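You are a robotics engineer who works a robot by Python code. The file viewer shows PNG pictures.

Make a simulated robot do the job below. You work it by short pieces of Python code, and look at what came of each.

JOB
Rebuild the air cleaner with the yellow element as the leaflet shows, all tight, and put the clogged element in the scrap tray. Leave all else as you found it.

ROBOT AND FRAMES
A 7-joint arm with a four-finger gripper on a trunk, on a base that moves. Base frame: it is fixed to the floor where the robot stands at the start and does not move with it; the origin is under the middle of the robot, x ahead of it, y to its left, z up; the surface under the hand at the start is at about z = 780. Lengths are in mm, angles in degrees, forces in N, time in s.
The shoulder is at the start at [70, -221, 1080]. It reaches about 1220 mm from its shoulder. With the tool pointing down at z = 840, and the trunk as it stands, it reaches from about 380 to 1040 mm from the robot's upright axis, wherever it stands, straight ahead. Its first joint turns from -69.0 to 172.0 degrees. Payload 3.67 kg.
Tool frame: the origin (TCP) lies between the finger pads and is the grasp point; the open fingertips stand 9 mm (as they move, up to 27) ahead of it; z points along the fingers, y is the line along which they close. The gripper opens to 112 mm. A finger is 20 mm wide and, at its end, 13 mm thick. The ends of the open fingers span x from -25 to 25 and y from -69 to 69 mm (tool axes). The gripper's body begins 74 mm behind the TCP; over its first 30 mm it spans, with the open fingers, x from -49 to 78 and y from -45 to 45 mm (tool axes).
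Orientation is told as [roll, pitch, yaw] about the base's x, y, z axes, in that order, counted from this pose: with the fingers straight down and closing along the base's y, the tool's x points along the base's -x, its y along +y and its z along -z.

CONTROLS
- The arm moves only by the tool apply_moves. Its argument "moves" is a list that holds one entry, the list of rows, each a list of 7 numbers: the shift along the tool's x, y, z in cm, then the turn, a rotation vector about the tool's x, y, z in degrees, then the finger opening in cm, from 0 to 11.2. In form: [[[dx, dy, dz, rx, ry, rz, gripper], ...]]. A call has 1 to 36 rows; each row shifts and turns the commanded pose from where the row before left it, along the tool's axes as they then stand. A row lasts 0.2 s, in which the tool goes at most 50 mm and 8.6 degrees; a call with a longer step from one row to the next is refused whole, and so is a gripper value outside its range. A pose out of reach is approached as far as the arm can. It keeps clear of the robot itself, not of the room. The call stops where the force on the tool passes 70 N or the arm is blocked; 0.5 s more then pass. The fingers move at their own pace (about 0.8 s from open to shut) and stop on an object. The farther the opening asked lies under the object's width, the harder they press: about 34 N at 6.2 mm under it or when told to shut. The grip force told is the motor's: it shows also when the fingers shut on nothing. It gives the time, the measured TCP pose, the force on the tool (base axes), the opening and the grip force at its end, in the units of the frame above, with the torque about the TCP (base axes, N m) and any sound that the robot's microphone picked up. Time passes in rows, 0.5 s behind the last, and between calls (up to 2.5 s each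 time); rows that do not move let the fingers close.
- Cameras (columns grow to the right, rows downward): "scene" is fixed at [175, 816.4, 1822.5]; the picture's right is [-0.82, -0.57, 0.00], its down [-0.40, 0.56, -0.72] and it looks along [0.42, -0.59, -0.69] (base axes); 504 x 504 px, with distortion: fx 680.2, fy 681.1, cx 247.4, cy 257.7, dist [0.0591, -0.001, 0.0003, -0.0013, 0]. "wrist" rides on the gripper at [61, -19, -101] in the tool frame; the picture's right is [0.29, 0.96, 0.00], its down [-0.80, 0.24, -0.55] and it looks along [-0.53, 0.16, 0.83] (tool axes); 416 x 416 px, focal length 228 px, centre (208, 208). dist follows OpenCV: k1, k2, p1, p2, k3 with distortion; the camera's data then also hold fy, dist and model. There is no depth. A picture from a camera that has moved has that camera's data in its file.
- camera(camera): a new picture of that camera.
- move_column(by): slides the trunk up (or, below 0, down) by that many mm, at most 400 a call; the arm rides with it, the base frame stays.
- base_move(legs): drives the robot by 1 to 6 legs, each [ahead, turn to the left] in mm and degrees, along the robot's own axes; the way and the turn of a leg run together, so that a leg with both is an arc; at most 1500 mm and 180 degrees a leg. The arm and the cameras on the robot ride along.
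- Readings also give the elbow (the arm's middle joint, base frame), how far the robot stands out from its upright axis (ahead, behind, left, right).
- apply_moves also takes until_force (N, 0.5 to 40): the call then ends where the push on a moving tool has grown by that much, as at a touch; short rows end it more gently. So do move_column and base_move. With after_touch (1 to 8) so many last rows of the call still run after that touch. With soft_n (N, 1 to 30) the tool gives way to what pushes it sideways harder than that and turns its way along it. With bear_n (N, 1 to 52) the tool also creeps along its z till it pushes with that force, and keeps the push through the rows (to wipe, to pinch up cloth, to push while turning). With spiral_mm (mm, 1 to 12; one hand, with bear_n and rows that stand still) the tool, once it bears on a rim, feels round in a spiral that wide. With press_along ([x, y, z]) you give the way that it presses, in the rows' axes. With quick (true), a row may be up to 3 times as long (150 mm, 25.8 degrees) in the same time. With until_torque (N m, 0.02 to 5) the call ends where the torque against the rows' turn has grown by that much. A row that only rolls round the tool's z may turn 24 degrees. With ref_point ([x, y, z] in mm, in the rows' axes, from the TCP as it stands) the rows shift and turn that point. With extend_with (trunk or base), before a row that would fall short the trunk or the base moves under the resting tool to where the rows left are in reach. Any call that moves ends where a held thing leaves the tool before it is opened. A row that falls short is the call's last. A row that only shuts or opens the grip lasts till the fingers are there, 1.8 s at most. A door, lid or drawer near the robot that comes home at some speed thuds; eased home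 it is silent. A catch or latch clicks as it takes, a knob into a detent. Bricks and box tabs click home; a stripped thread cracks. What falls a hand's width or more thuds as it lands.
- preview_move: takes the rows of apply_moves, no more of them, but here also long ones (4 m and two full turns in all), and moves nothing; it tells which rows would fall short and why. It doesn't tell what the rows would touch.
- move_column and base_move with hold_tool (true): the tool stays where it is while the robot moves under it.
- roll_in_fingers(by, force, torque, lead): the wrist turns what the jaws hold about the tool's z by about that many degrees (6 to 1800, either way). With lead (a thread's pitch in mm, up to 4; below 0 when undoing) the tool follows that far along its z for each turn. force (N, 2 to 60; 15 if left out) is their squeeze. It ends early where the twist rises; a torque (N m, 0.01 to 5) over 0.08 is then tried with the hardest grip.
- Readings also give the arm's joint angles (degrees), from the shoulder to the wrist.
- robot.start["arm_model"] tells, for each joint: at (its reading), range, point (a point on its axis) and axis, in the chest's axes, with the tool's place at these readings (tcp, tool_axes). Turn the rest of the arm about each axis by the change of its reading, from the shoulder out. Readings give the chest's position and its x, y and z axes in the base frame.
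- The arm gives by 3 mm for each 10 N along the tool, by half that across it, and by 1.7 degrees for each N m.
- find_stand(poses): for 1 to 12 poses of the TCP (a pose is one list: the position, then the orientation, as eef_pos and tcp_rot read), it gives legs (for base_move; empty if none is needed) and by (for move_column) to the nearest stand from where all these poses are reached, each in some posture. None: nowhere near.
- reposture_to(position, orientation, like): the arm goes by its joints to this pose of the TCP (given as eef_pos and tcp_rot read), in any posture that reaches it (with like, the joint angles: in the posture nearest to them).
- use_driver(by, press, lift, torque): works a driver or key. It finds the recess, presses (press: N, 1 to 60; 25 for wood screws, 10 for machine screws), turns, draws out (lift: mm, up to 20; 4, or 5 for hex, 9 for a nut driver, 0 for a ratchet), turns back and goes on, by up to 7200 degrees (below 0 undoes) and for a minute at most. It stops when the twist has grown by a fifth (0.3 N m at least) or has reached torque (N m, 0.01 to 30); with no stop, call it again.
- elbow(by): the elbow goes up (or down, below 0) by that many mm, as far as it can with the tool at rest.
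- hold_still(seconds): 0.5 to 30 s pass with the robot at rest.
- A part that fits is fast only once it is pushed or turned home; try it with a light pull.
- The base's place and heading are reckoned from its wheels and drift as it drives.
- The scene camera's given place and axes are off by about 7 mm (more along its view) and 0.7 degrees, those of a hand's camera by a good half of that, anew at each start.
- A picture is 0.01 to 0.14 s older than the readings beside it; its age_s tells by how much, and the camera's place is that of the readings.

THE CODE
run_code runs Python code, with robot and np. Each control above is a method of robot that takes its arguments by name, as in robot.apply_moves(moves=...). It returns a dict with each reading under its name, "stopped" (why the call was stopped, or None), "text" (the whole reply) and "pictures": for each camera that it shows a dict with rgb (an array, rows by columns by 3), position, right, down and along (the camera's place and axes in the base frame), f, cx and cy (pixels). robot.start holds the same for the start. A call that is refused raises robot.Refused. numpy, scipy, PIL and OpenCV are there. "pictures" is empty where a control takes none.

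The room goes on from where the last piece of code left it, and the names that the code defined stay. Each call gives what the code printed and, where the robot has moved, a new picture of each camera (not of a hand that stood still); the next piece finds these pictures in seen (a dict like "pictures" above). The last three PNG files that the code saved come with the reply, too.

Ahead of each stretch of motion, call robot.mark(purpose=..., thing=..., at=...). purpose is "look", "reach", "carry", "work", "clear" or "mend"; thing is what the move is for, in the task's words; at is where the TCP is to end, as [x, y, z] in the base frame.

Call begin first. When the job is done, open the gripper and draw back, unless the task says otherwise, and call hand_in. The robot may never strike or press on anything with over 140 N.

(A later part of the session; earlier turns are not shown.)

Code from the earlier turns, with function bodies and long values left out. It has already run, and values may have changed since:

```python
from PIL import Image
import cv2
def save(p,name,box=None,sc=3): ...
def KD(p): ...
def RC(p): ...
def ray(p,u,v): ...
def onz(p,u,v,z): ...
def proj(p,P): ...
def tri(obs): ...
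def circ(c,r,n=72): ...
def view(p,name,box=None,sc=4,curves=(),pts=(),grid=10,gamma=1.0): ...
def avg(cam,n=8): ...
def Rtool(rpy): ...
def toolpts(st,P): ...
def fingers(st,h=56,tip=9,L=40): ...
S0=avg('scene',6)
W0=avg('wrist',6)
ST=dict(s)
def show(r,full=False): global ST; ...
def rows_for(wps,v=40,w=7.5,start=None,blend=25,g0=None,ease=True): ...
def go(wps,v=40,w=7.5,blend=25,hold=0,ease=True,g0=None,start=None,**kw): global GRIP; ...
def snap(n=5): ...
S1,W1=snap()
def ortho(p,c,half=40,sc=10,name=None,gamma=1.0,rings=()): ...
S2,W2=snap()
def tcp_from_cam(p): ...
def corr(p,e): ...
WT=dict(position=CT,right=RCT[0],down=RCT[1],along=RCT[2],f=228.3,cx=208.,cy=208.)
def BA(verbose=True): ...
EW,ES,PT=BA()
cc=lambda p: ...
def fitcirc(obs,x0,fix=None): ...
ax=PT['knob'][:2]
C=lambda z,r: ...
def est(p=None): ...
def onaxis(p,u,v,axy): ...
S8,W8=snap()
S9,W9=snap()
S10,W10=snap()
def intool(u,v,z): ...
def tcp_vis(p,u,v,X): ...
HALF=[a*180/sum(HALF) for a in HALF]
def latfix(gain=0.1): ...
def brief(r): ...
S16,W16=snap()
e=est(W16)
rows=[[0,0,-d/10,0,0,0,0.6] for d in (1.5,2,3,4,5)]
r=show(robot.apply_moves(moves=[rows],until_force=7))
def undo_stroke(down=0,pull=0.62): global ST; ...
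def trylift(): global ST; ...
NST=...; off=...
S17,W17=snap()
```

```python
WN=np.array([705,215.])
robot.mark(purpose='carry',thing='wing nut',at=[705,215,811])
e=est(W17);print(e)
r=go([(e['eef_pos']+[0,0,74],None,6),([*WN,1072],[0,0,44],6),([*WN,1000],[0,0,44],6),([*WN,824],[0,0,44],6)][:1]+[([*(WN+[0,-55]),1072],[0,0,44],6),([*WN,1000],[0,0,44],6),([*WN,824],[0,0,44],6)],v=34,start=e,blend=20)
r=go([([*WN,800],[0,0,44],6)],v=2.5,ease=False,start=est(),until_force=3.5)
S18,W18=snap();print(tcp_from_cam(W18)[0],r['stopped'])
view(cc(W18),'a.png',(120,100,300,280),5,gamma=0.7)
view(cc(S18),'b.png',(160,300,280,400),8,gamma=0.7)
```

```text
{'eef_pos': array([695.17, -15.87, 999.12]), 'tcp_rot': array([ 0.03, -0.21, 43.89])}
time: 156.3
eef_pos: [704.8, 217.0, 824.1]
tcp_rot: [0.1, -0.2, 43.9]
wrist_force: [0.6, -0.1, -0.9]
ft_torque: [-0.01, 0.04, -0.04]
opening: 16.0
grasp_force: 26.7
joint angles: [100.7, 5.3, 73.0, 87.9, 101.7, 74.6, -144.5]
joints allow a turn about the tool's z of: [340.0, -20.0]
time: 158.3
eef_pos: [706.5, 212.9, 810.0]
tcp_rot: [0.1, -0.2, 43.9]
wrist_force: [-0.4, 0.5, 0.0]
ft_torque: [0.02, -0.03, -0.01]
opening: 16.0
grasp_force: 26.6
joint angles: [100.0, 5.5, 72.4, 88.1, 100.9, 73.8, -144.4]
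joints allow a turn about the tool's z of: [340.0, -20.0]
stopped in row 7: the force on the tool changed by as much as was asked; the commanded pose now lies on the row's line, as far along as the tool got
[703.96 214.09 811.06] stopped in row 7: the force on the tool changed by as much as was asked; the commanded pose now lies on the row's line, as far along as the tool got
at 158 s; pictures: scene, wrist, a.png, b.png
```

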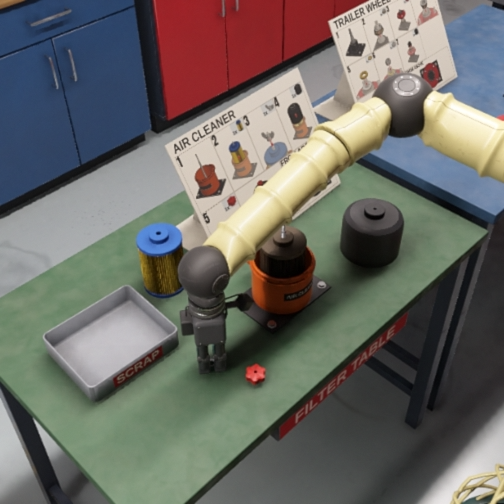

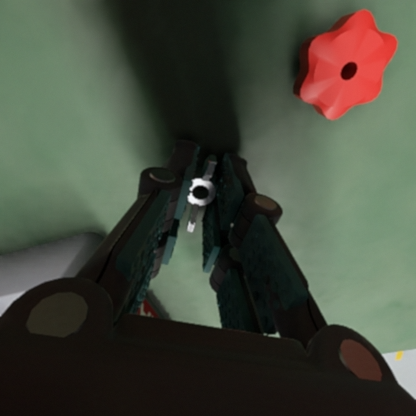

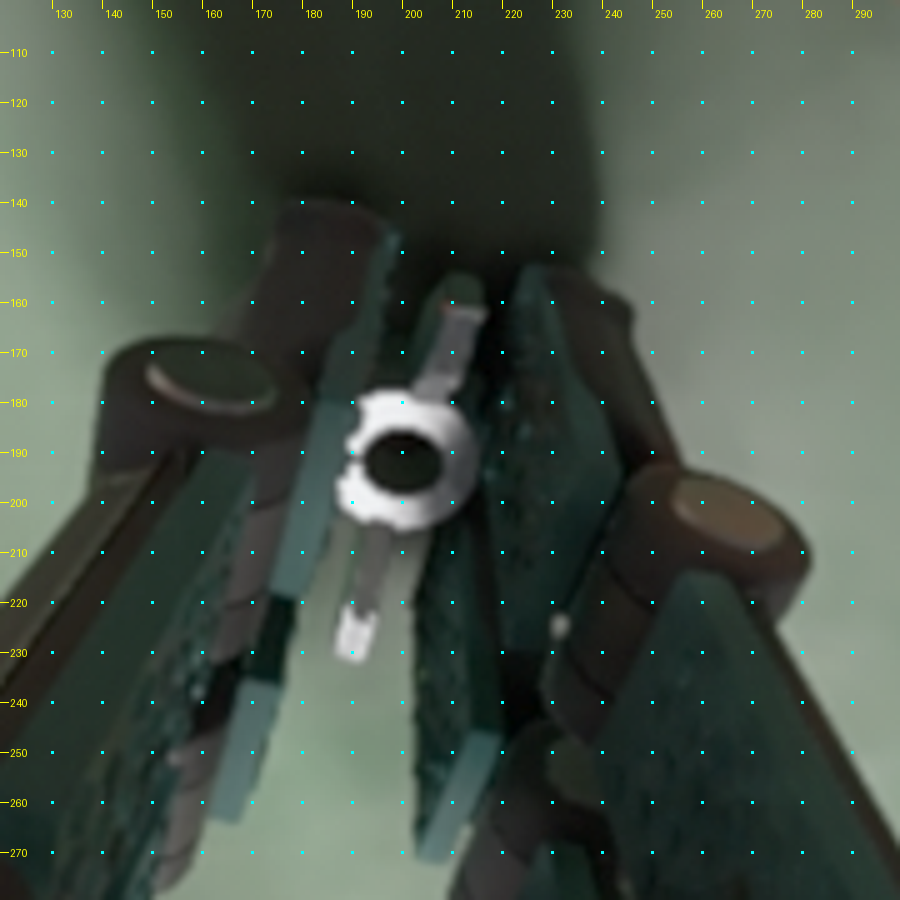

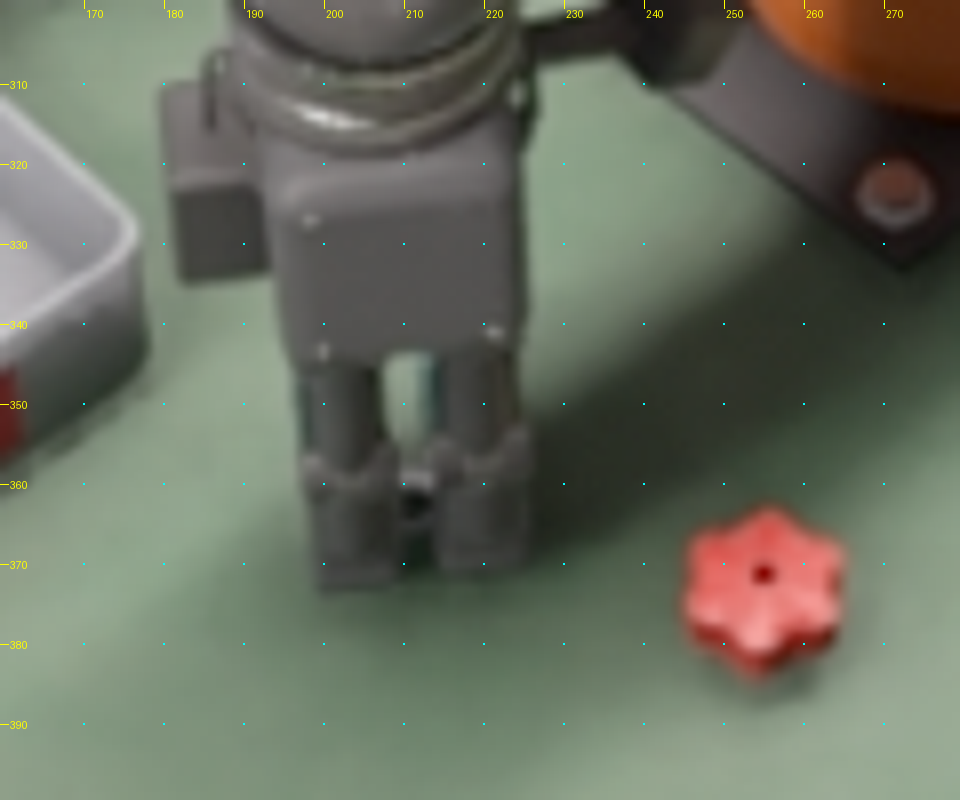

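```python
WNPOSE=est(W18);print(WNPOSE)
print('leaflet top left',tri([(cc(S1),164.8,145.5),(cc(W1),66.5,277),(cc(W10),153,303)]))
print('rear foot',onz(cc(W1),109,222.5,780))
print('tray',[tri([(cc(S0),*a),(cc(W0),*b),(cc(W1),*c)]) for a,b,c in[((176.5,328),(132.5,152),(225,173)),((127,285),(111.5,209.5),(190.5,228.5)),((43,336),(186,239),(257,255.5))]],tri([(cc(S0),90.5,387),(cc(W0),216.5,191)]))
print('elem',tri([(cc(S1),157.9,232.7),(cc(W1),147.9,239.7),(cc(W2),333.6,249.2),(cc(W8),228,284.5),(cc(W9),231.5,316.5)]))
```

```text
{'eef_pos': array([705.23, 213.49, 810.53]), 'tcp_rot': array([ 0.05, -0.18, 43.87])}
leaflet top left (array([ 976.88,  -17.51, 1032.52]), [14.14339221566634, 30.572024155457076, 16.72173089244175])
rear foot [1030.13  -24.25  780.  ]
tray [(array([791.52, 207.4 , 828.79]), [0.5288671937859395, 0.19534867118851065, 0.37512770957895475]), (array([948.66, 175.51, 829.68]), [0.4842304722034864, 0.6732468233484865, 0.8324590787673712]), (array([989.76, 365.1 , 828.02]), [0.7991608285829864, 1.7835579740837826, 1.1152270283099803])] (array([829.45, 399.09, 830.39]), [0.6058853616363493, 0.6058853616361727])
elem (array([922.03,  93.32, 925.03]), [0.9630947724312716, 1.8163632079047989, 0.1753600661349661, 0.7796015266646933, 1.6364576139348062])
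at 158 s; pictures: none, as the robot has not moved
```

```python
print('leaflet top left',tri([(cc(S1),164.8,145.5),(cc(W10),153,303)]))
robot.mark(purpose='clear',thing='wing nut',at=[705,214,900])
r=show(robot.apply_moves(moves=[[[0,0,0,0,0,0,3.6]]]));GRIP=36
robot.mark(purpose='reach',thing='clogged element',at=[696,-15.2,965])
e=WNPOSE
r=go([(e['eef_pos']+[0,0,45],None,36),([*WN,1005],[0,0,20],52),([*(WN+[-2,-55]),1060],[0,0,10],52),([*ax,1060],[0,0,-10],52)],v=42,start=e,blend=25)
S19,W19=snap();print(tcp_from_cam(W19)[0],r['stopped'])
view(cc(W19),'a.png',(150,80,260,190),9,gamma=0.7,curves=[C(936,45.5),C(948.5,20)],pts=[[*ax,1010],[*ax,962]])
view(cc(S19),'b.png',(160,300,280,400),8,gamma=0.7)
```

```text
leaflet top left (array([ 981.26,  -16.2 , 1048.52]), [0.8717786002336524, 0.8717786002333626])
time: 158.8
eef_pos: [706.7, 212.7, 809.7]
tcp_rot: [0.1, -0.2, 43.9]
wrist_force: [-0.7, 0.2, 0.3]
mean force: [-0.46, -0.14, 0.41]
ft_torque: [0.02, -0.03, -0.03]
opening: 35.2
grasp_force: 0.1
joint angles: [100.0, 5.5, 72.4, 88.0, 100.9, 73.8, -144.4]
joints allow a turn about the tool's z of: [340.0, -20.0]
time: 161.9
eef_pos: [697.3, -13.5, 1059.7]
tcp_rot: [-0.4, 0.0, -9.8]
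wrist_force: [-0.4, 0.4, -0.4]
ft_torque: [-0.01, 0.01, 0.03]
opening: 52.0
grasp_force: 0.1
joint angles: [119.6, 29.0, 75.0, 101.2, 115.1, 86.0, -102.5]
joints allow a turn about the tool's z of: [310.0, -70.0]
[ 697.    -11.7  1059.97] None
at 162 s; pictures: scene, wrist, a.png, b.png
```

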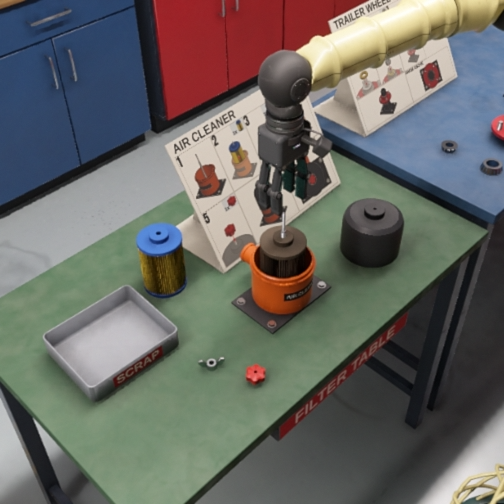

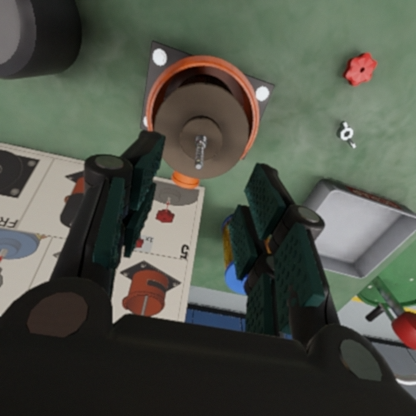

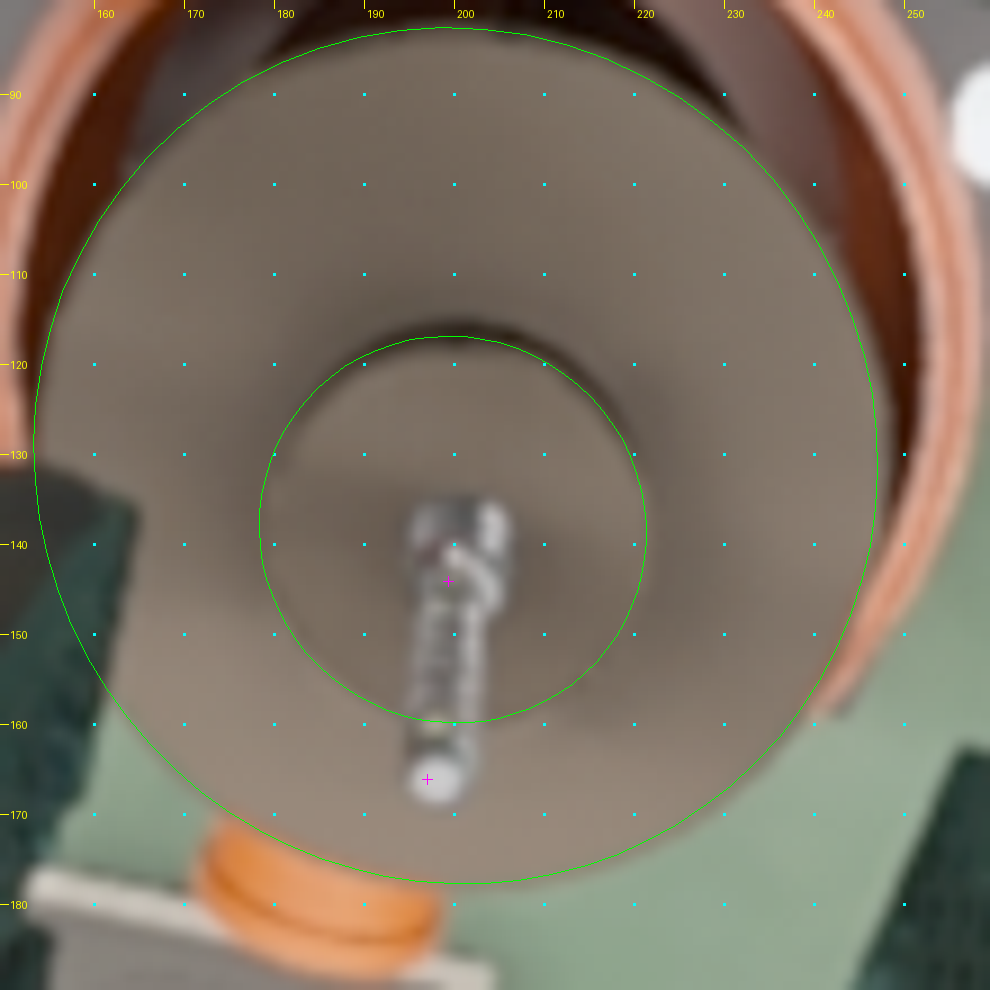

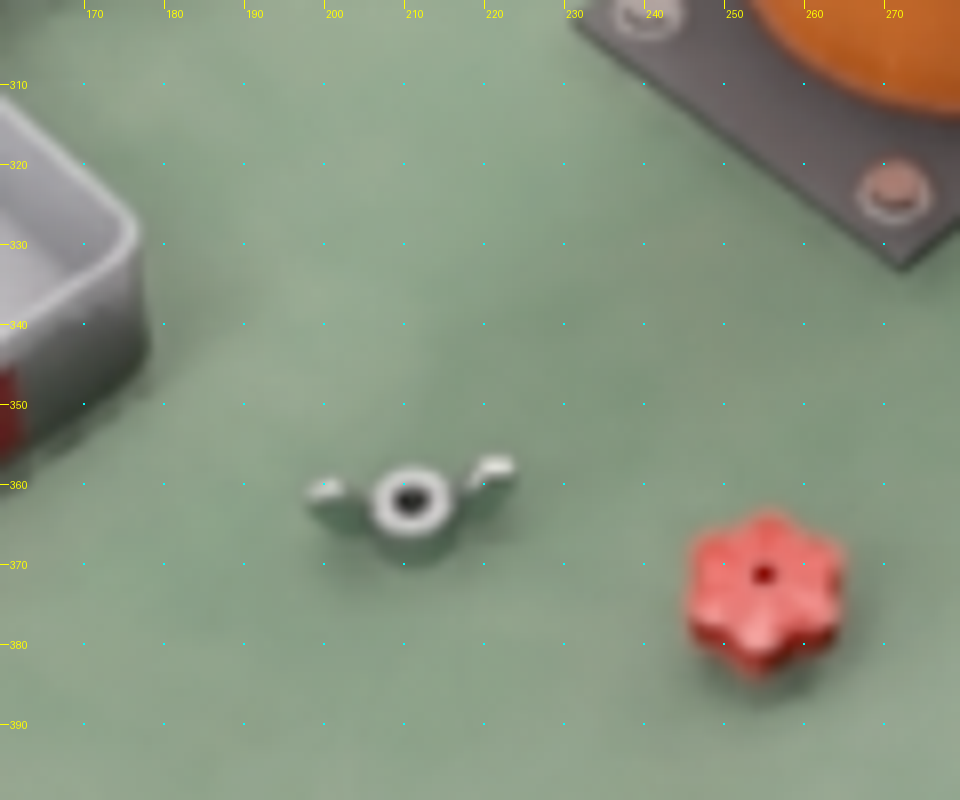

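```python
e=tcp_vis(W19,198,166.2,[*ax,1010]);print(e)
r=go([([*ax,1030],[0,0,-10],52),([*ax,965],[0,0,-10],52)],v=24,start=e)
r=show(robot.apply_moves(moves=[[[0,0,0,0,0,0,2.6],[0,0,0,0,0,0,2.6]]]));GRIP=26
S20,W20=snap();ELPOSE=est(W20);print(ELPOSE)
view(cc(W20),'a.png',(120,100,300,300),5,gamma=0.7,curves=[C(948.5,20)],pts=[[*ax,1010]])
if 35<r['opening']<42 and np.linalg.norm(r['wrist_force'])<10:
    robot.mark(purpose='carry',thing='clogged element',at=[890,287,942])
    e=ELPOSE
    r=go([(e['eef_pos']+[0,0,20],None,26)],v=6,start=e,until_force=25)
    if not r['stopped'] and r['opening']>35:
        e2=dict(eef_pos=e['eef_pos']+[0,0,20],tcp_rot=e['tcp_rot'])
        r=go([([*ax,1195],None,26)],v=32,start=e2)
    S21,W21=snap();print(tcp_from_cam(W21)[0],r['stopped'])
    view(cc(S21),'b.png',(225,120,345,340),5,gamma=0.7)
```

```text
{'eef_pos': array([ 697.13,  -12.35, 1059.83]), 'tcp_rot': array([-0.37, -0.03, -9.84])}
time: 163.7
eef_pos: [696.3, -16.9, 967.9]
tcp_rot: [0.2, 0.1, -9.8]
wrist_force: [0.2, -0.6, -0.2]
ft_torque: [-0.05, -0.01, 0.0]
opening: 52.0
grasp_force: 0.1
joint angles: [114.7, 29.8, 71.5, 104.8, 109.5, 79.4, -100.5]
joints allow a turn about the tool's z of: [310.0, -70.0]
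time: 164.4
eef_pos: [696.4, -17.0, 967.8]
tcp_rot: [0.2, 0.1, -9.8]
wrist_force: [-0.2, 1.2, 0.0]
mean force: [-0.36, 0.45, 0.05]
ft_torque: [0.04, -0.03, 0.03]
opening: 38.2
grasp_force: 33.5
joint angles: [114.7, 29.8, 71.5, 104.8, 109.5, 79.4, -100.5]
joints allow a turn about the tool's z of: [310.0, -70.0]
{'eef_pos': array([696.76, -16.23, 967.64]), 'tcp_rot': array([ 0.21,  0.05, -9.73])}
time: 165.8
eef_pos: [697.5, -15.8, 986.0]
tcp_rot: [0.2, 0.2, -9.8]
wrist_force: [0.5, 0.0, -3.8]
ft_torque: [0.0, 0.02, -0.01]
opening: 38.2
grasp_force: 33.3
joint angles: [115.8, 29.8, 72.2, 104.3, 110.8, 80.6, -101.0]
joints allow a turn about the tool's z of: [310.0, -70.0]
time: 168.0
eef_pos: [695.2, -15.2, 1195.1]
tcp_rot: [0.2, 0.1, -9.8]
wrist_force: [0.3, 0.4, -2.6]
ft_torque: [0.01, -0.01, -0.01]
opening: 38.2
grasp_force: 33.5
joint angles: [126.3, 27.6, 79.2, 93.3, 122.3, 94.8, -106.2]
joints allow a turn about the tool's z of: [310.0, -70.0]
[ 695.16  -14.09 1194.18] None
at 168 s; pictures: scene, wrist, a.png, b.png
```

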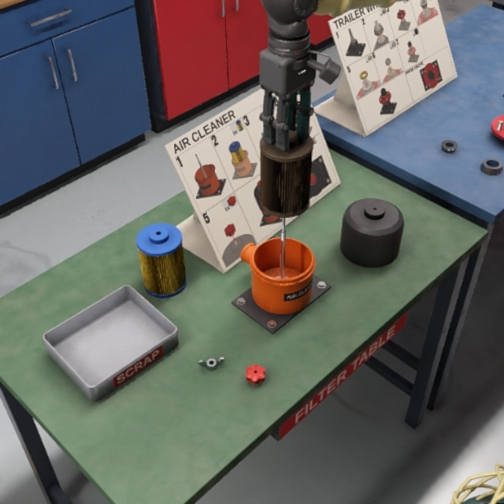

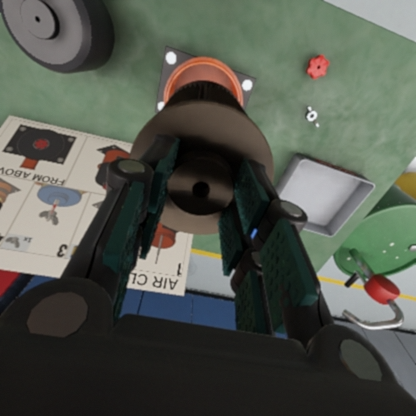

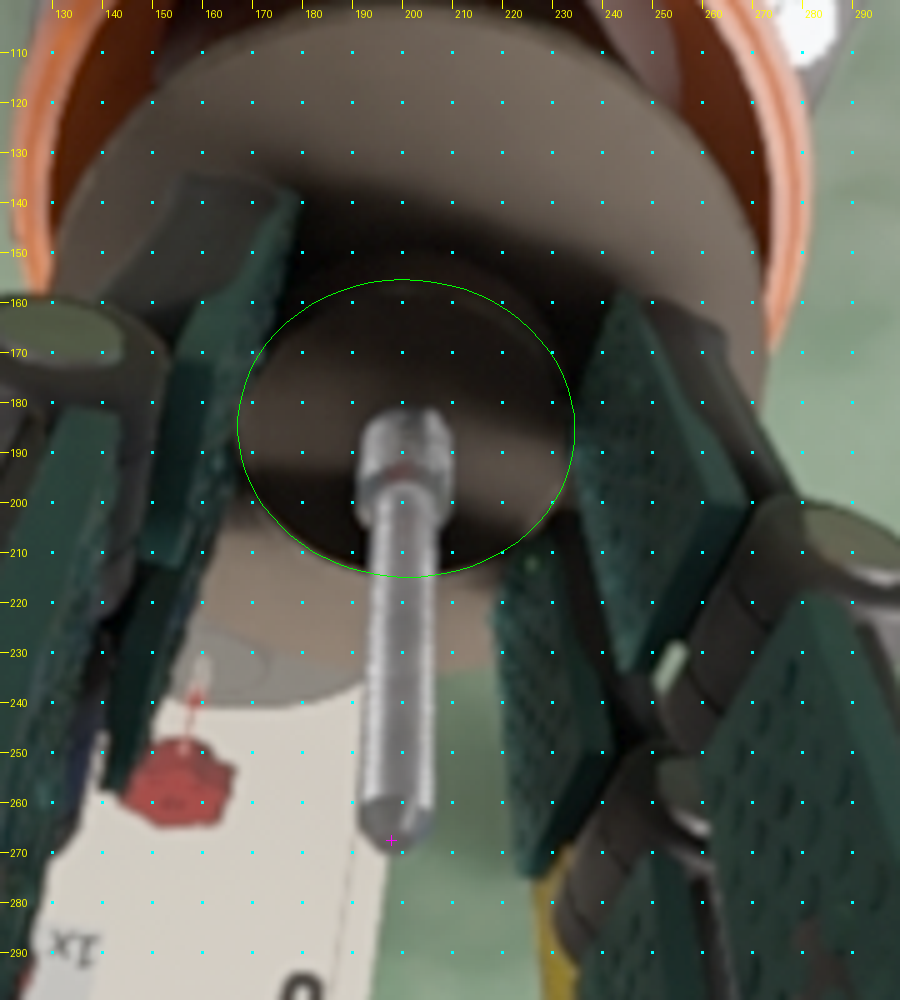

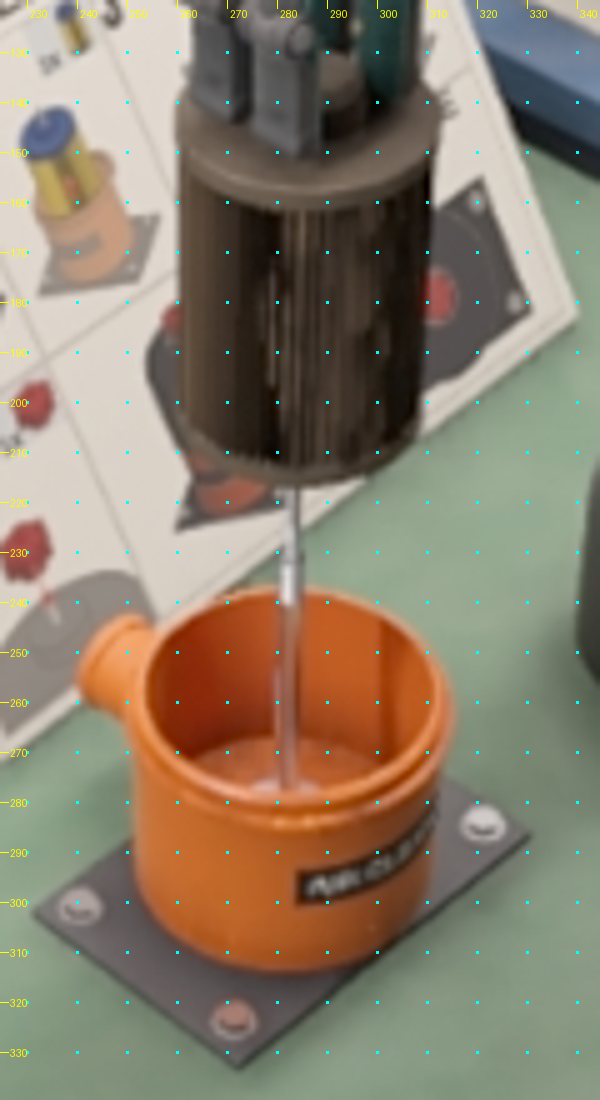

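```python
print(fitcirc([(S21,[(285,216.7),(268,213),(301,212.5),(261,204),(309.3,203)])],[696,-15,1032,45],fix=[695.5,-14.6]))
TR=np.array([888,285.])
e=est(W21)
wp=[([*TR,1185],[0,0,-10],26),([*TR,958],[0,0,-10],26)]
t=robot.preview_move(moves=[rows_for(wp,v=36,start=e,blend=80)[0]])['text'];print(t)
if 'every row' in t:
    r=go(wp,v=36,start=e,blend=80)
    r=go([([*TR,925],[0,0,-10],26)],v=2.5,ease=False,start=est(),until_force=5)
S22,W22=snap();print(tcp_from_cam(W22)[0],r['stopped'],r['elbow'],r['chest position'])
view(cc(S22),'a.png',(30,170,230,410),4,gamma=0.8,grid=0)
```

```text
(array([  696.  , 16178.7 ,  1036.07,    45.28]), np.float64(0.5874401520780622))
every row is in reach
time: 171.5
eef_pos: [885.0, 274.5, 1150.9]
tcp_rot: [-0.1, 0.0, -10.0]
wrist_force: [-0.8, 0.2, -3.1]
ft_torque: [0.04, 0.0, 0.0]
opening: 38.2
grasp_force: 33.9
joint angles: [112.3, -20.6, 76.8, 19.8, 116.8, 102.7, -129.0]
out of reach, approached as far as the arm can: row 12 (row 12: the arm would meet the robot's body; short by 13.0 mm and 0.0 degrees)
joints allow a turn about the tool's z of: [140.0, -40.0]
Traceback (most recent call last):
  File "code36", line 9, in <module>
    r=go([([*TR,925],[0,0,-10],26)],v=2.5,ease=False,start=est(),until_force=5)
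  File "code5", line 48, in go
    assert len(rows)<=36,len(rows)
           ^^^^^^^^^^^^^
AssertionError: 91
at 171 s; pictures: scene, wrist
```

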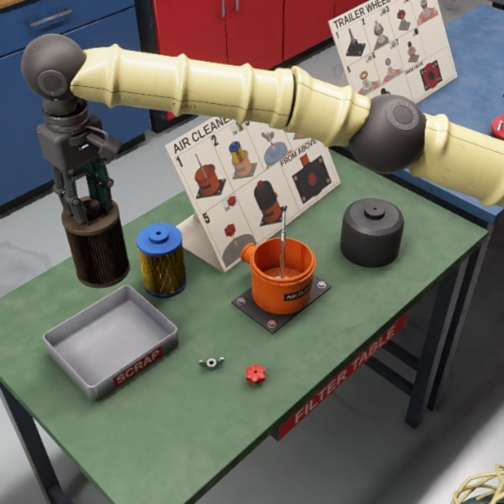

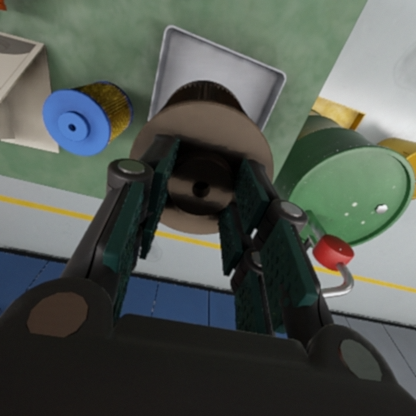

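```python
S22,W22=snap();print(ST['elbow'],ST['chest position'])
TR=np.array([878,270.])
e=est(W22)
wp=[([*TR,1090],[0,0,-10],26),([*TR,956],[0,0,-10],26)]
t=robot.preview_move(moves=[rows_for(wp,v=34,start=e)[0]])['text'];print(t)
if 'every row' in t:
    robot.mark(purpose='carry',thing='clogged element',at=[878,270,942])
    r=go(wp,v=34,start=e)
    if r['eef_pos'][2]<965:
        r=go([([*TR,925],[0,0,-10],26)],v=2.5,ease=False,start=est(),until_force=5)
S23,W23=snap();print(tcp_from_cam(W23)[0],r['stopped'],r['elbow'],r['chest position'])
view(cc(S23),'a.png',(30,170,230,410),4,gamma=0.8,grid=0)
view(cc(W22),'b.png',(30,70,140,170),9,gamma=0.8,pts=[[922.5,93.3,924.5]])
```

```text
[511.8, -5.1, 1249.8] [0.7, -0.3, 1079.8]
every row is in reach
time: 174.2
eef_pos: [876.0, 270.3, 954.9]
tcp_rot: [-0.1, 0.0, -10.0]
wrist_force: [-0.1, 0.0, -2.3]
ft_torque: [0.0, 0.01, -0.01]
opening: 38.2
grasp_force: 33.8
joint angles: [104.5, -10.5, 72.5, 45.6, 114.2, 86.2, -116.9]
joints allow a turn about the tool's z of: [300.0, -50.0]
time: 176.1
eef_pos: [878.1, 269.6, 945.2]
tcp_rot: [-0.1, -0.1, -10.0]
wrist_force: [-0.7, 0.0, -1.5]
ft_torque: [0.02, 0.04, 0.02]
opening: 38.2
grasp_force: 33.7
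joint angles: [103.9, -10.4, 72.3, 45.8, 113.8, 85.7, -116.8]
joints allow a turn about the tool's z of: [300.0, -50.0]
stopped in row 7: the force on the tool changed by as much as was asked; the commanded pose now lies on the row's line, as far along as the tool got
[875.99 270.08 945.77] stopped in row 7: the force on the tool changed by as much as was asked; the commanded pose now lies on the row's line, as far along as the tool got [564.7, -93.5, 1187.4] [0.5, -0.2, 1079.9]
at 176 s; pictures: scene, wrist, a.png, b.png
```

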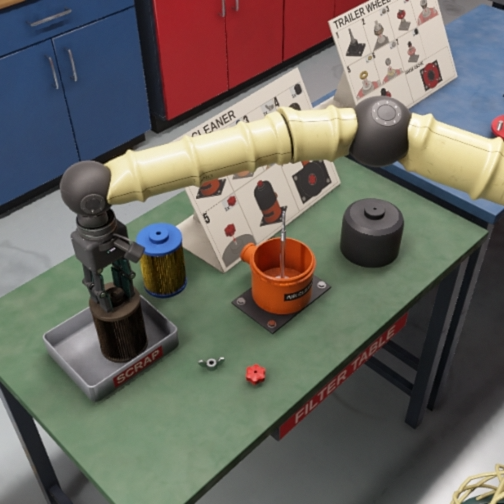

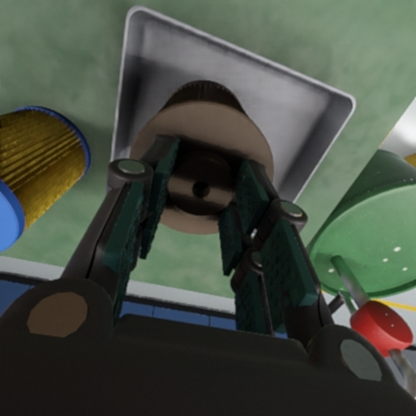

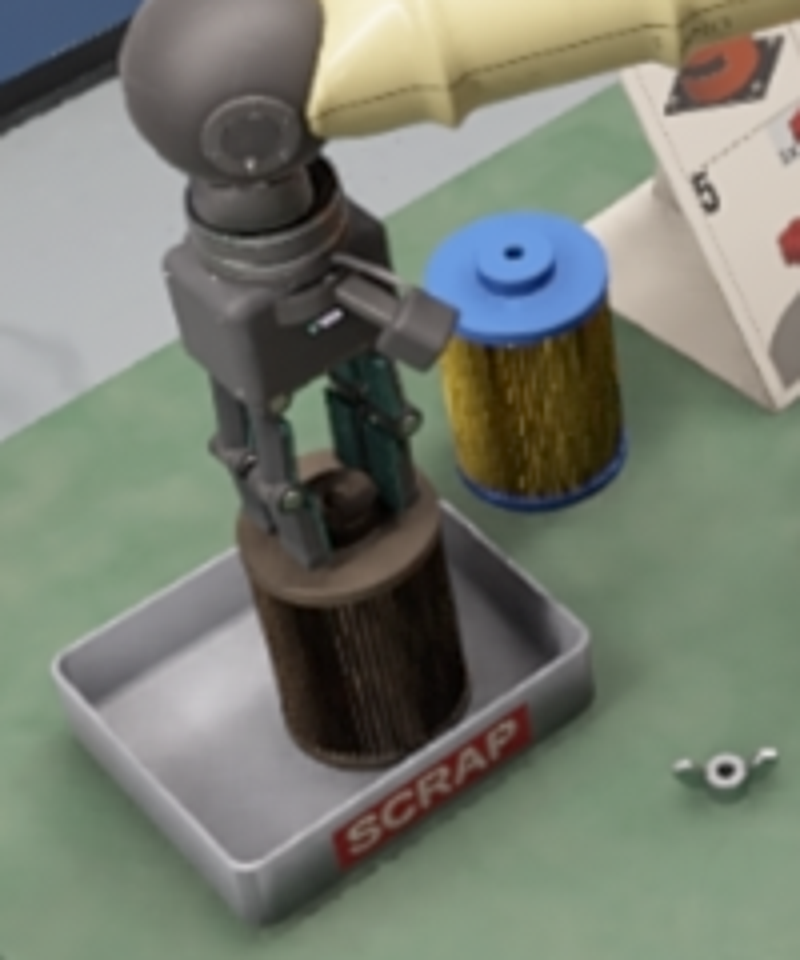

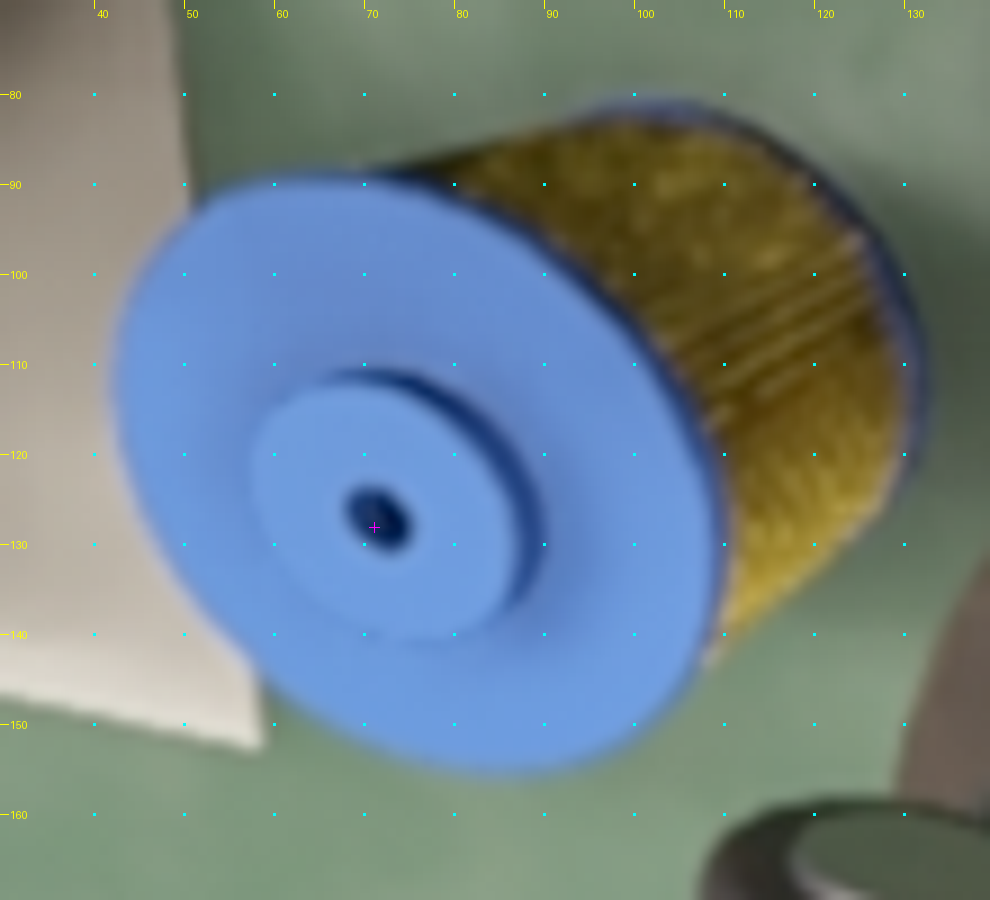

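```python
robot.mark(purpose='clear',thing='clogged element',at=[878,270,985])
r=show(robot.apply_moves(moves=[[[0,0,0,0,0,0,5.6]]]));GRIP=56
NE=np.array([922,93.5])
robot.mark(purpose='reach',thing='yellow element',at=[922,93.5,941])
e=est()
r=go([(e['eef_pos']+[0,0,45],None,56),([*NE,990],[0,0,-10],56),([*NE,972],[0,0,-10],56)],v=36,start=e,blend=20)
S24,W24=snap();print(tcp_from_cam(W24)[0],r['stopped'],r['elbow'])
view(cc(W24),'a.png',(130,90,280,240),6,gamma=0.8,curves=[circ([*NE,924.3],20),circ([*NE,912],45.5)],pts=[[*NE,924.3]])
```

```text
time: 176.7
eef_pos: [877.6, 269.5, 944.6]
tcp_rot: [-0.1, 0.0, -10.0]
wrist_force: [-0.3, -0.5, 0.2]
mean force: [-0.21, -0.17, 0.03]
ft_torque: [-0.03, 0.0, 0.02]
opening: 56.6
grasp_force: 0.0
joint angles: [103.8, -10.5, 72.3, 45.7, 113.8, 85.7, -116.9]
joints allow a turn about the tool's z of: [300.0, -50.0]
time: 179.0
eef_pos: [923.6, 94.0, 972.3]
tcp_rot: [0.0, -0.1, -10.0]
wrist_force: [-0.1, 0.3, 0.3]
ft_torque: [-0.04, -0.02, -0.01]
opening: 56.6
grasp_force: 0.1
joint angles: [106.5, 5.5, 71.4, 56.4, 113.0, 85.5, -122.7]
joints allow a turn about the tool's z of: [310.0, -50.0]
[922.9   93.05 972.23] None [574.1, -236.9, 1215.6]
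at 179 s; pictures: scene, wrist, a.png
```

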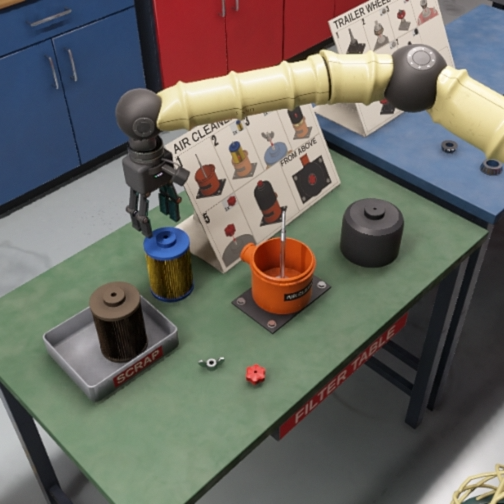

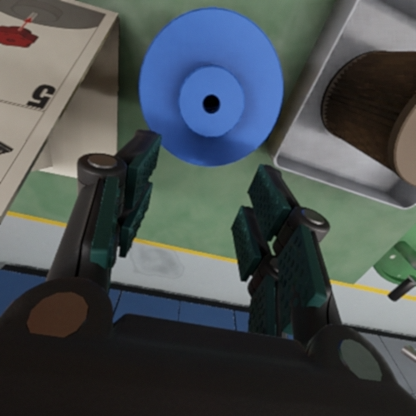

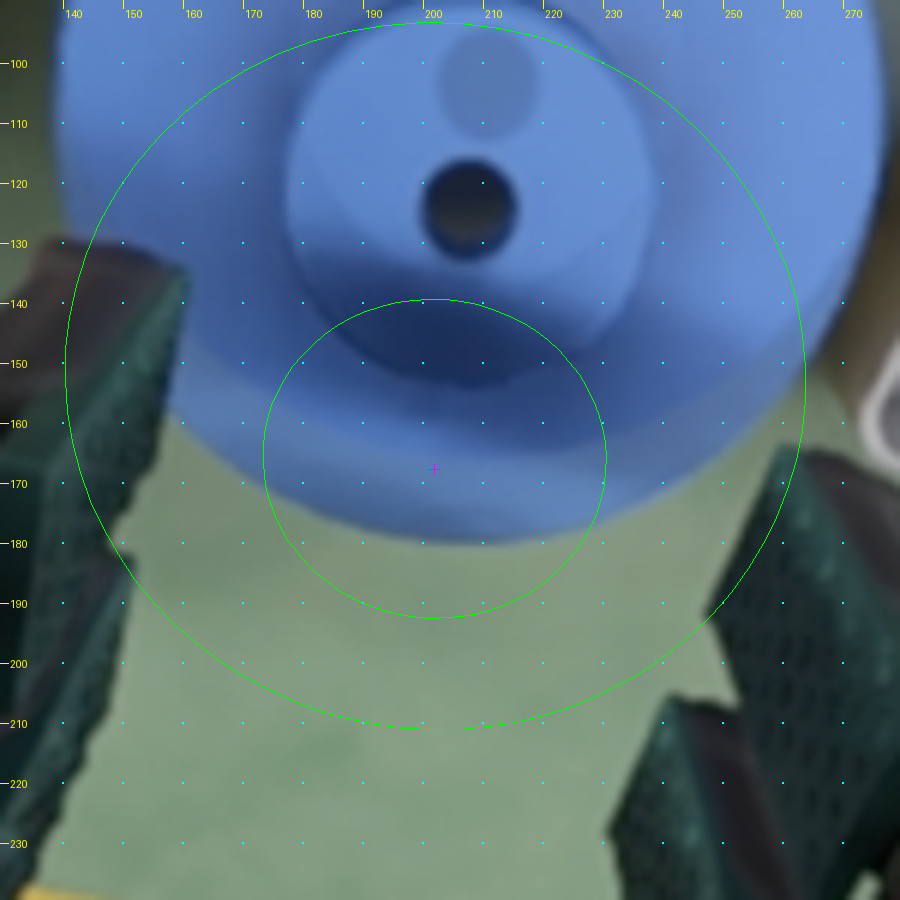

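```python
def hole_blue(p):
    im=p['rgb'].astype(int);blue=((im[...,2]>im[...,0]+45)&(im[...,2]>im[...,1]+25)).astype(np.uint8)
    n,lab,stt,cen=cv2.connectedComponentsWithStats(blue);k=1+stt[1:,4].argmax();return cen[k],stt[k]
print(hole_blue(seen['wrist']))
print(hole_blue(robot.camera(camera='wrist')['pictures']['wrist']))
r=show(robot.hold_still(seconds=1.0))
S25,W25=snap();print(hole_blue(W25))
view(cc(W25),'a.png',(130,0,300,180),6,gamma=0.8)
im=np.hstack([S23['rgb'][200:320,120:240],S25['rgb'][200:320,120:240]]);Image.fromarray(im).resize((1200,600),Image.BICUBIC).save('b.png')
```

```text
(array([210.91,  86.13]), array([  138,     7,   146,   160, 17920], dtype=int32))
(array([214.67,  66.96]), array([  138,     0,   154,   147, 18851], dtype=int32))
time: 180.2
eef_pos: [923.7, 93.9, 972.3]
tcp_rot: [0.0, -0.1, -10.0]
wrist_force: [1.4, 0.1, -0.4]
mean force: [-0.05, 0.11, -0.08]
ft_torque: [0.06, 0.01, 0.0]
opening: 56.6
grasp_force: 0.0
joint angles: [106.5, 5.5, 71.4, 56.4, 113.0, 85.5, -122.6]
(array([213.97,  67.02]), array([  137,     0,   155,   147, 18832], dtype=int32))
at 180 s; pictures: scene, wrist, a.png, b.png
```

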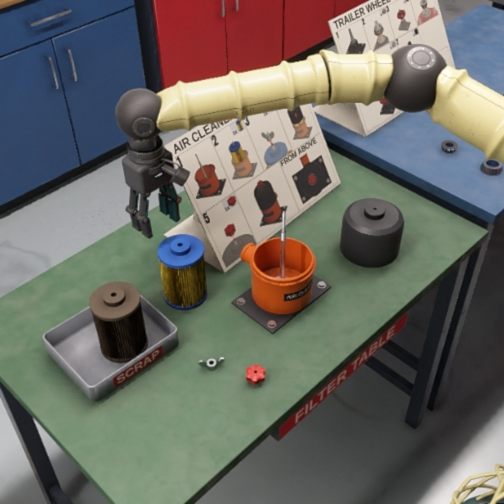

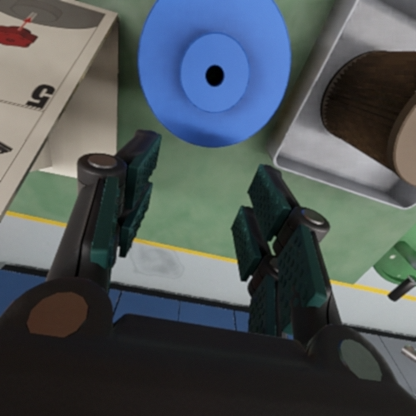

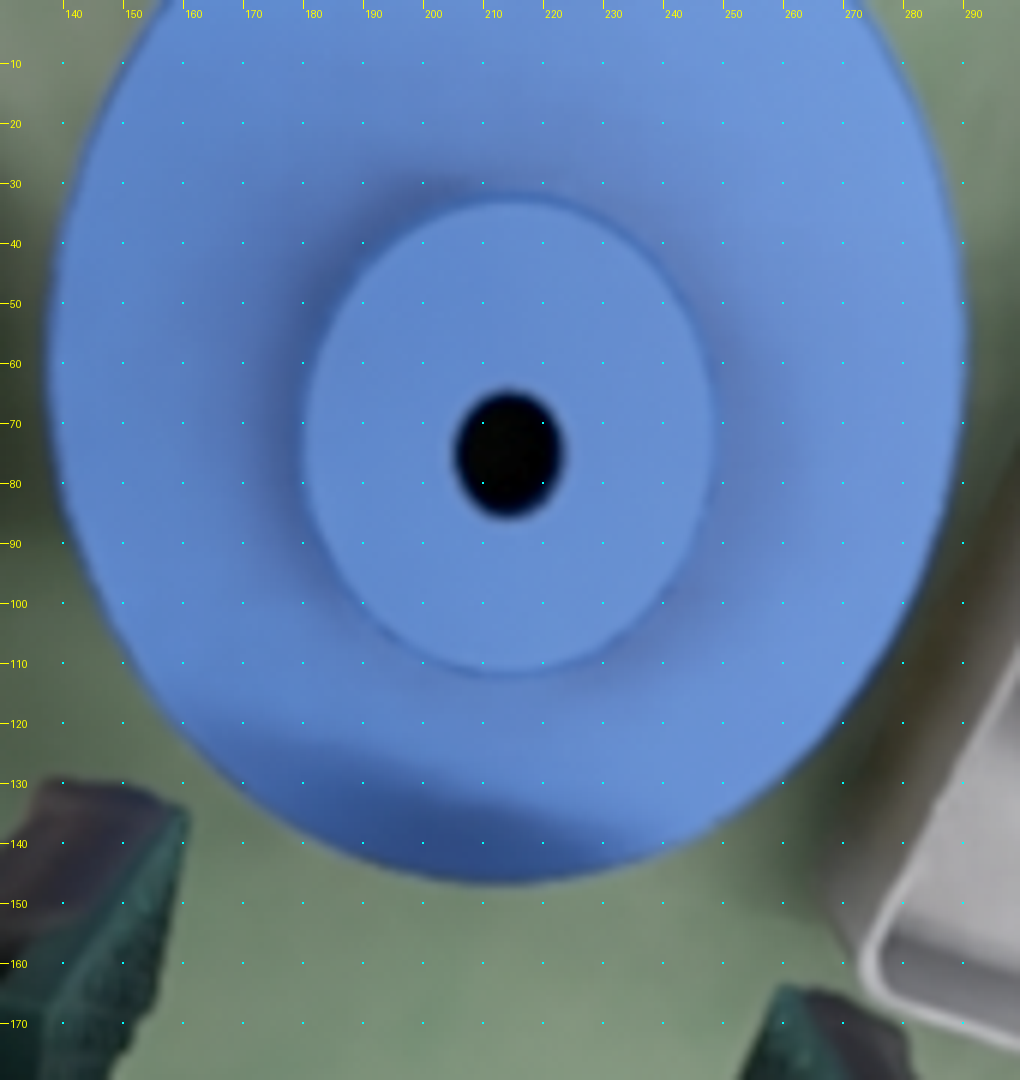

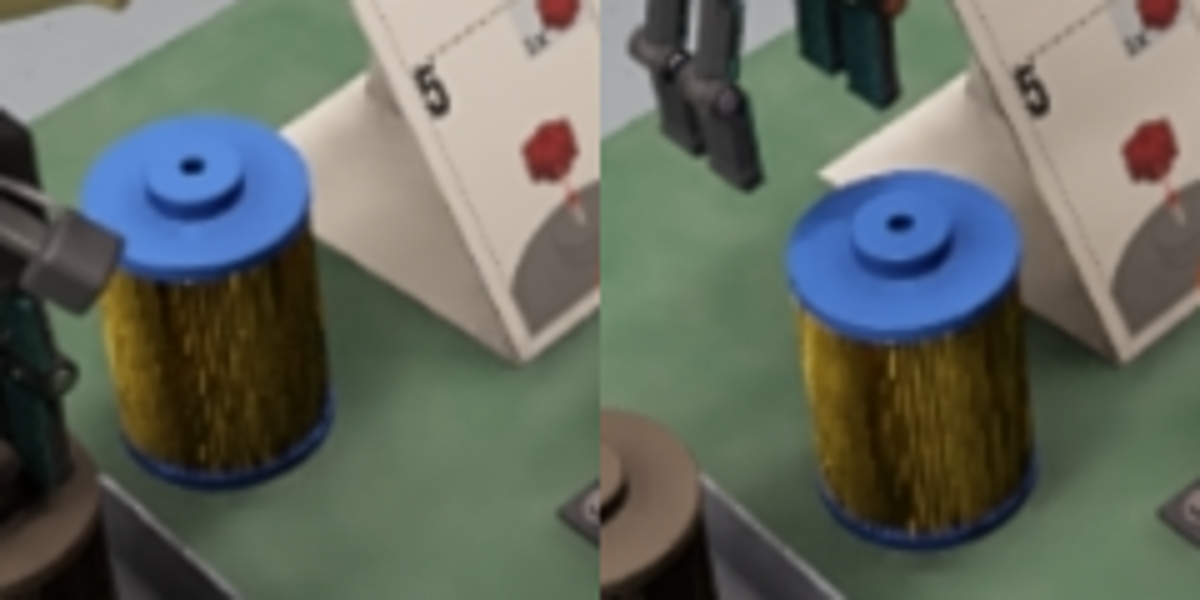

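```python
def seen_at(p,u,v,z):
    e=est(p);R=Rtool(e['tcp_rot']);q=corr(WT,EW);d=R@ray(q,u,v);o=e['eef_pos']+R@q['position'];return o+d*(z-o[2])/d[2]
X=seen_at(W25,214.4,75.4,924.3);print(X,onz(cc(S25),179.6,244,924.3),tri([(cc(S25),179.6,244),(cc(W25),214.4,75.4)]))
print([np.linalg.norm((seen_at(W25,*uv,924.3)-X)) for uv in[(180,72),(248.5,72),(214,112),(215,32.5)]])
NE=X[:2]
robot.mark(purpose='reach',thing='yellow element',at=[float(NE[0]),float(NE[1]),941])
r=go([([*NE,972],[0,0,-10],56),([*NE,940.5],[0,0,-10],54)],v=22,start=est(W25),blend=14)
S26,W26=snap(2);print(tcp_from_cam(W26)[0],r['stopped'],r['elbow'])
view(cc(W26),'a.png',(130,100,280,250),6,gamma=0.8,curves=[circ([*NE,924.3],20),circ([*NE,912],45.5)],pts=[[*NE,924.3]])
```

```text
[865.79  95.38 924.3 ] [865.53  95.46 924.3 ] (array([865.51,  95.33, 924.21]), [0.10511008261841932, 0.10511008261834681])
[np.float64(19.345516844771705), np.float64(19.14512325752097), np.float64(19.387896510353727), np.float64(19.214583399516677)]
time: 181.7
eef_pos: [865.6, 94.6, 939.3]
tcp_rot: [0.1, 0.1, -10.1]
wrist_force: [-0.5, 0.1, 0.7]
ft_torque: [0.0, 0.0, 0.03]
opening: 53.2
grasp_force: 0.0
joint angles: [107.2, 10.2, 70.8, 70.4, 111.7, 81.3, -114.3]
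joints allow a turn about the tool's z of: [310.0, -60.0]
[862.54  95.62 940.41] None [567.1, -283.0, 1223.4]
at 182 s; pictures: scene, wrist, a.png
```

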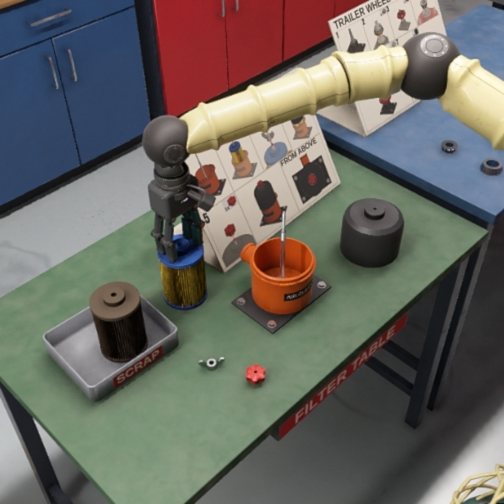

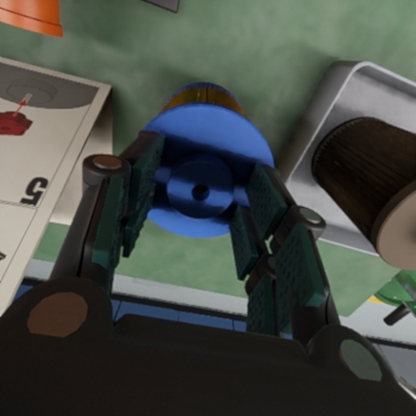

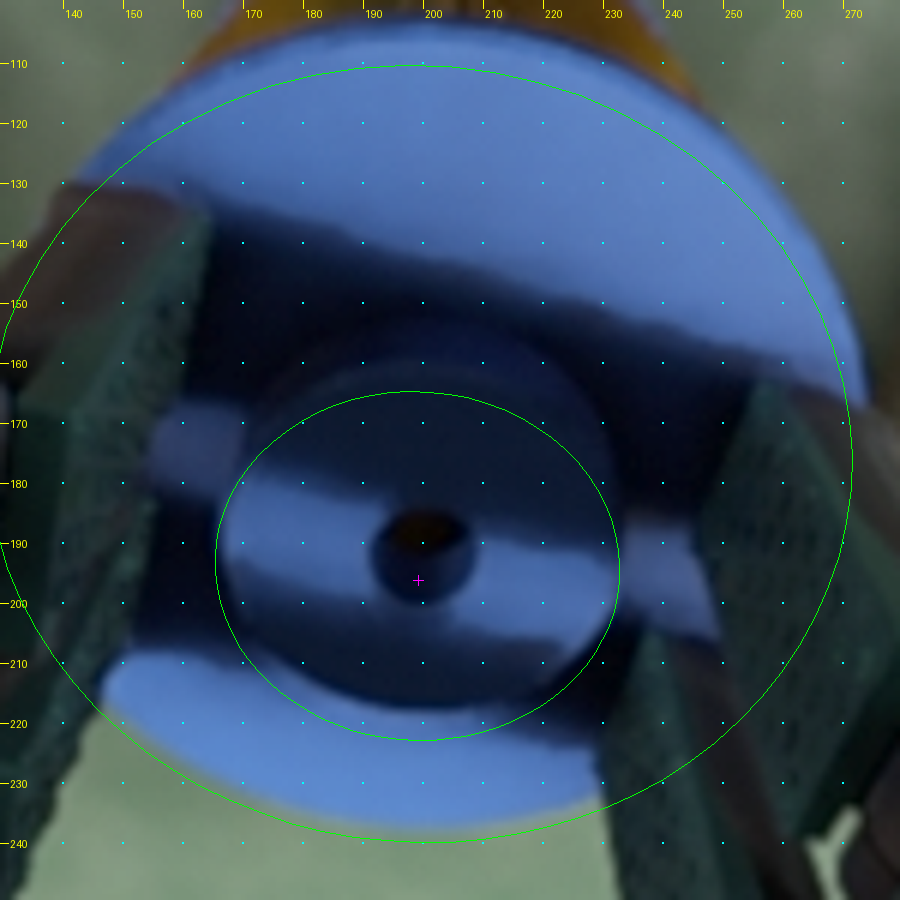

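```python
print(intool(200.2,192.2,15.6))
r=show(robot.apply_moves(moves=[[[0,0,0,0,0,0,2.6],[0,0,0,0,0,0,2.6]]]));GRIP=26
S27,W27=snap(3);e=est(W27);NEPOSE=e
if 36<r['opening']<41 and np.linalg.norm(r['wrist_force'])<10:
    robot.mark(purpose='carry',thing='yellow element',at=[696,-15.2,965])
    r=go([(e['eef_pos']+[0,0,90],None,26),([830,72,1192],[0,0,-10],26),([*ax,1192],[0,0,-10],26)],v=34,start=e,blend=50)
S28,W28=snap();print(tcp_from_cam(W28)[0],r['stopped'],r['elbow'])
view(cc(W28),'a.png',(120,30,290,240),5.5,gamma=0.7,pts=[PT['b1'],PT['c1'],PT['c3']])
view(cc(S28),'b.png',(225,110,345,340),5,gamma=0.7,curves=[C(1032,45.5),C(1164,45.5)])
```

```text
[-0.14  0.1  15.6 ]
time: 182.4
eef_pos: [865.1, 94.4, 940.7]
tcp_rot: [0.0, 0.2, -10.1]
wrist_force: [-0.3, 0.1, -0.5]
mean force: [-0.44, 0.02, 0.17]
ft_torque: [-0.07, 0.02, -0.04]
opening: 37.6
grasp_force: 33.7
joint angles: [107.2, 10.2, 70.8, 70.3, 111.7, 81.4, -114.4]
joints allow a turn about the tool's z of: [310.0, -60.0]
time: 185.7
eef_pos: [695.2, -15.3, 1191.0]
tcp_rot: [0.1, 0.0, -10.0]
wrist_force: [-0.2, 1.0, -3.3]
ft_torque: [-0.01, -0.01, -0.04]
opening: 37.6
grasp_force: 33.8
joint angles: [126.5, 27.6, 78.5, 93.7, 122.3, 94.3, -106.0]
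joints allow a turn about the tool's z of: [310.0, -70.0]
[ 695.8   -15.93 1190.95] None [458.7, -433.5, 1357.8]
at 186 s; pictures: scene, wrist, a.png, b.png
```

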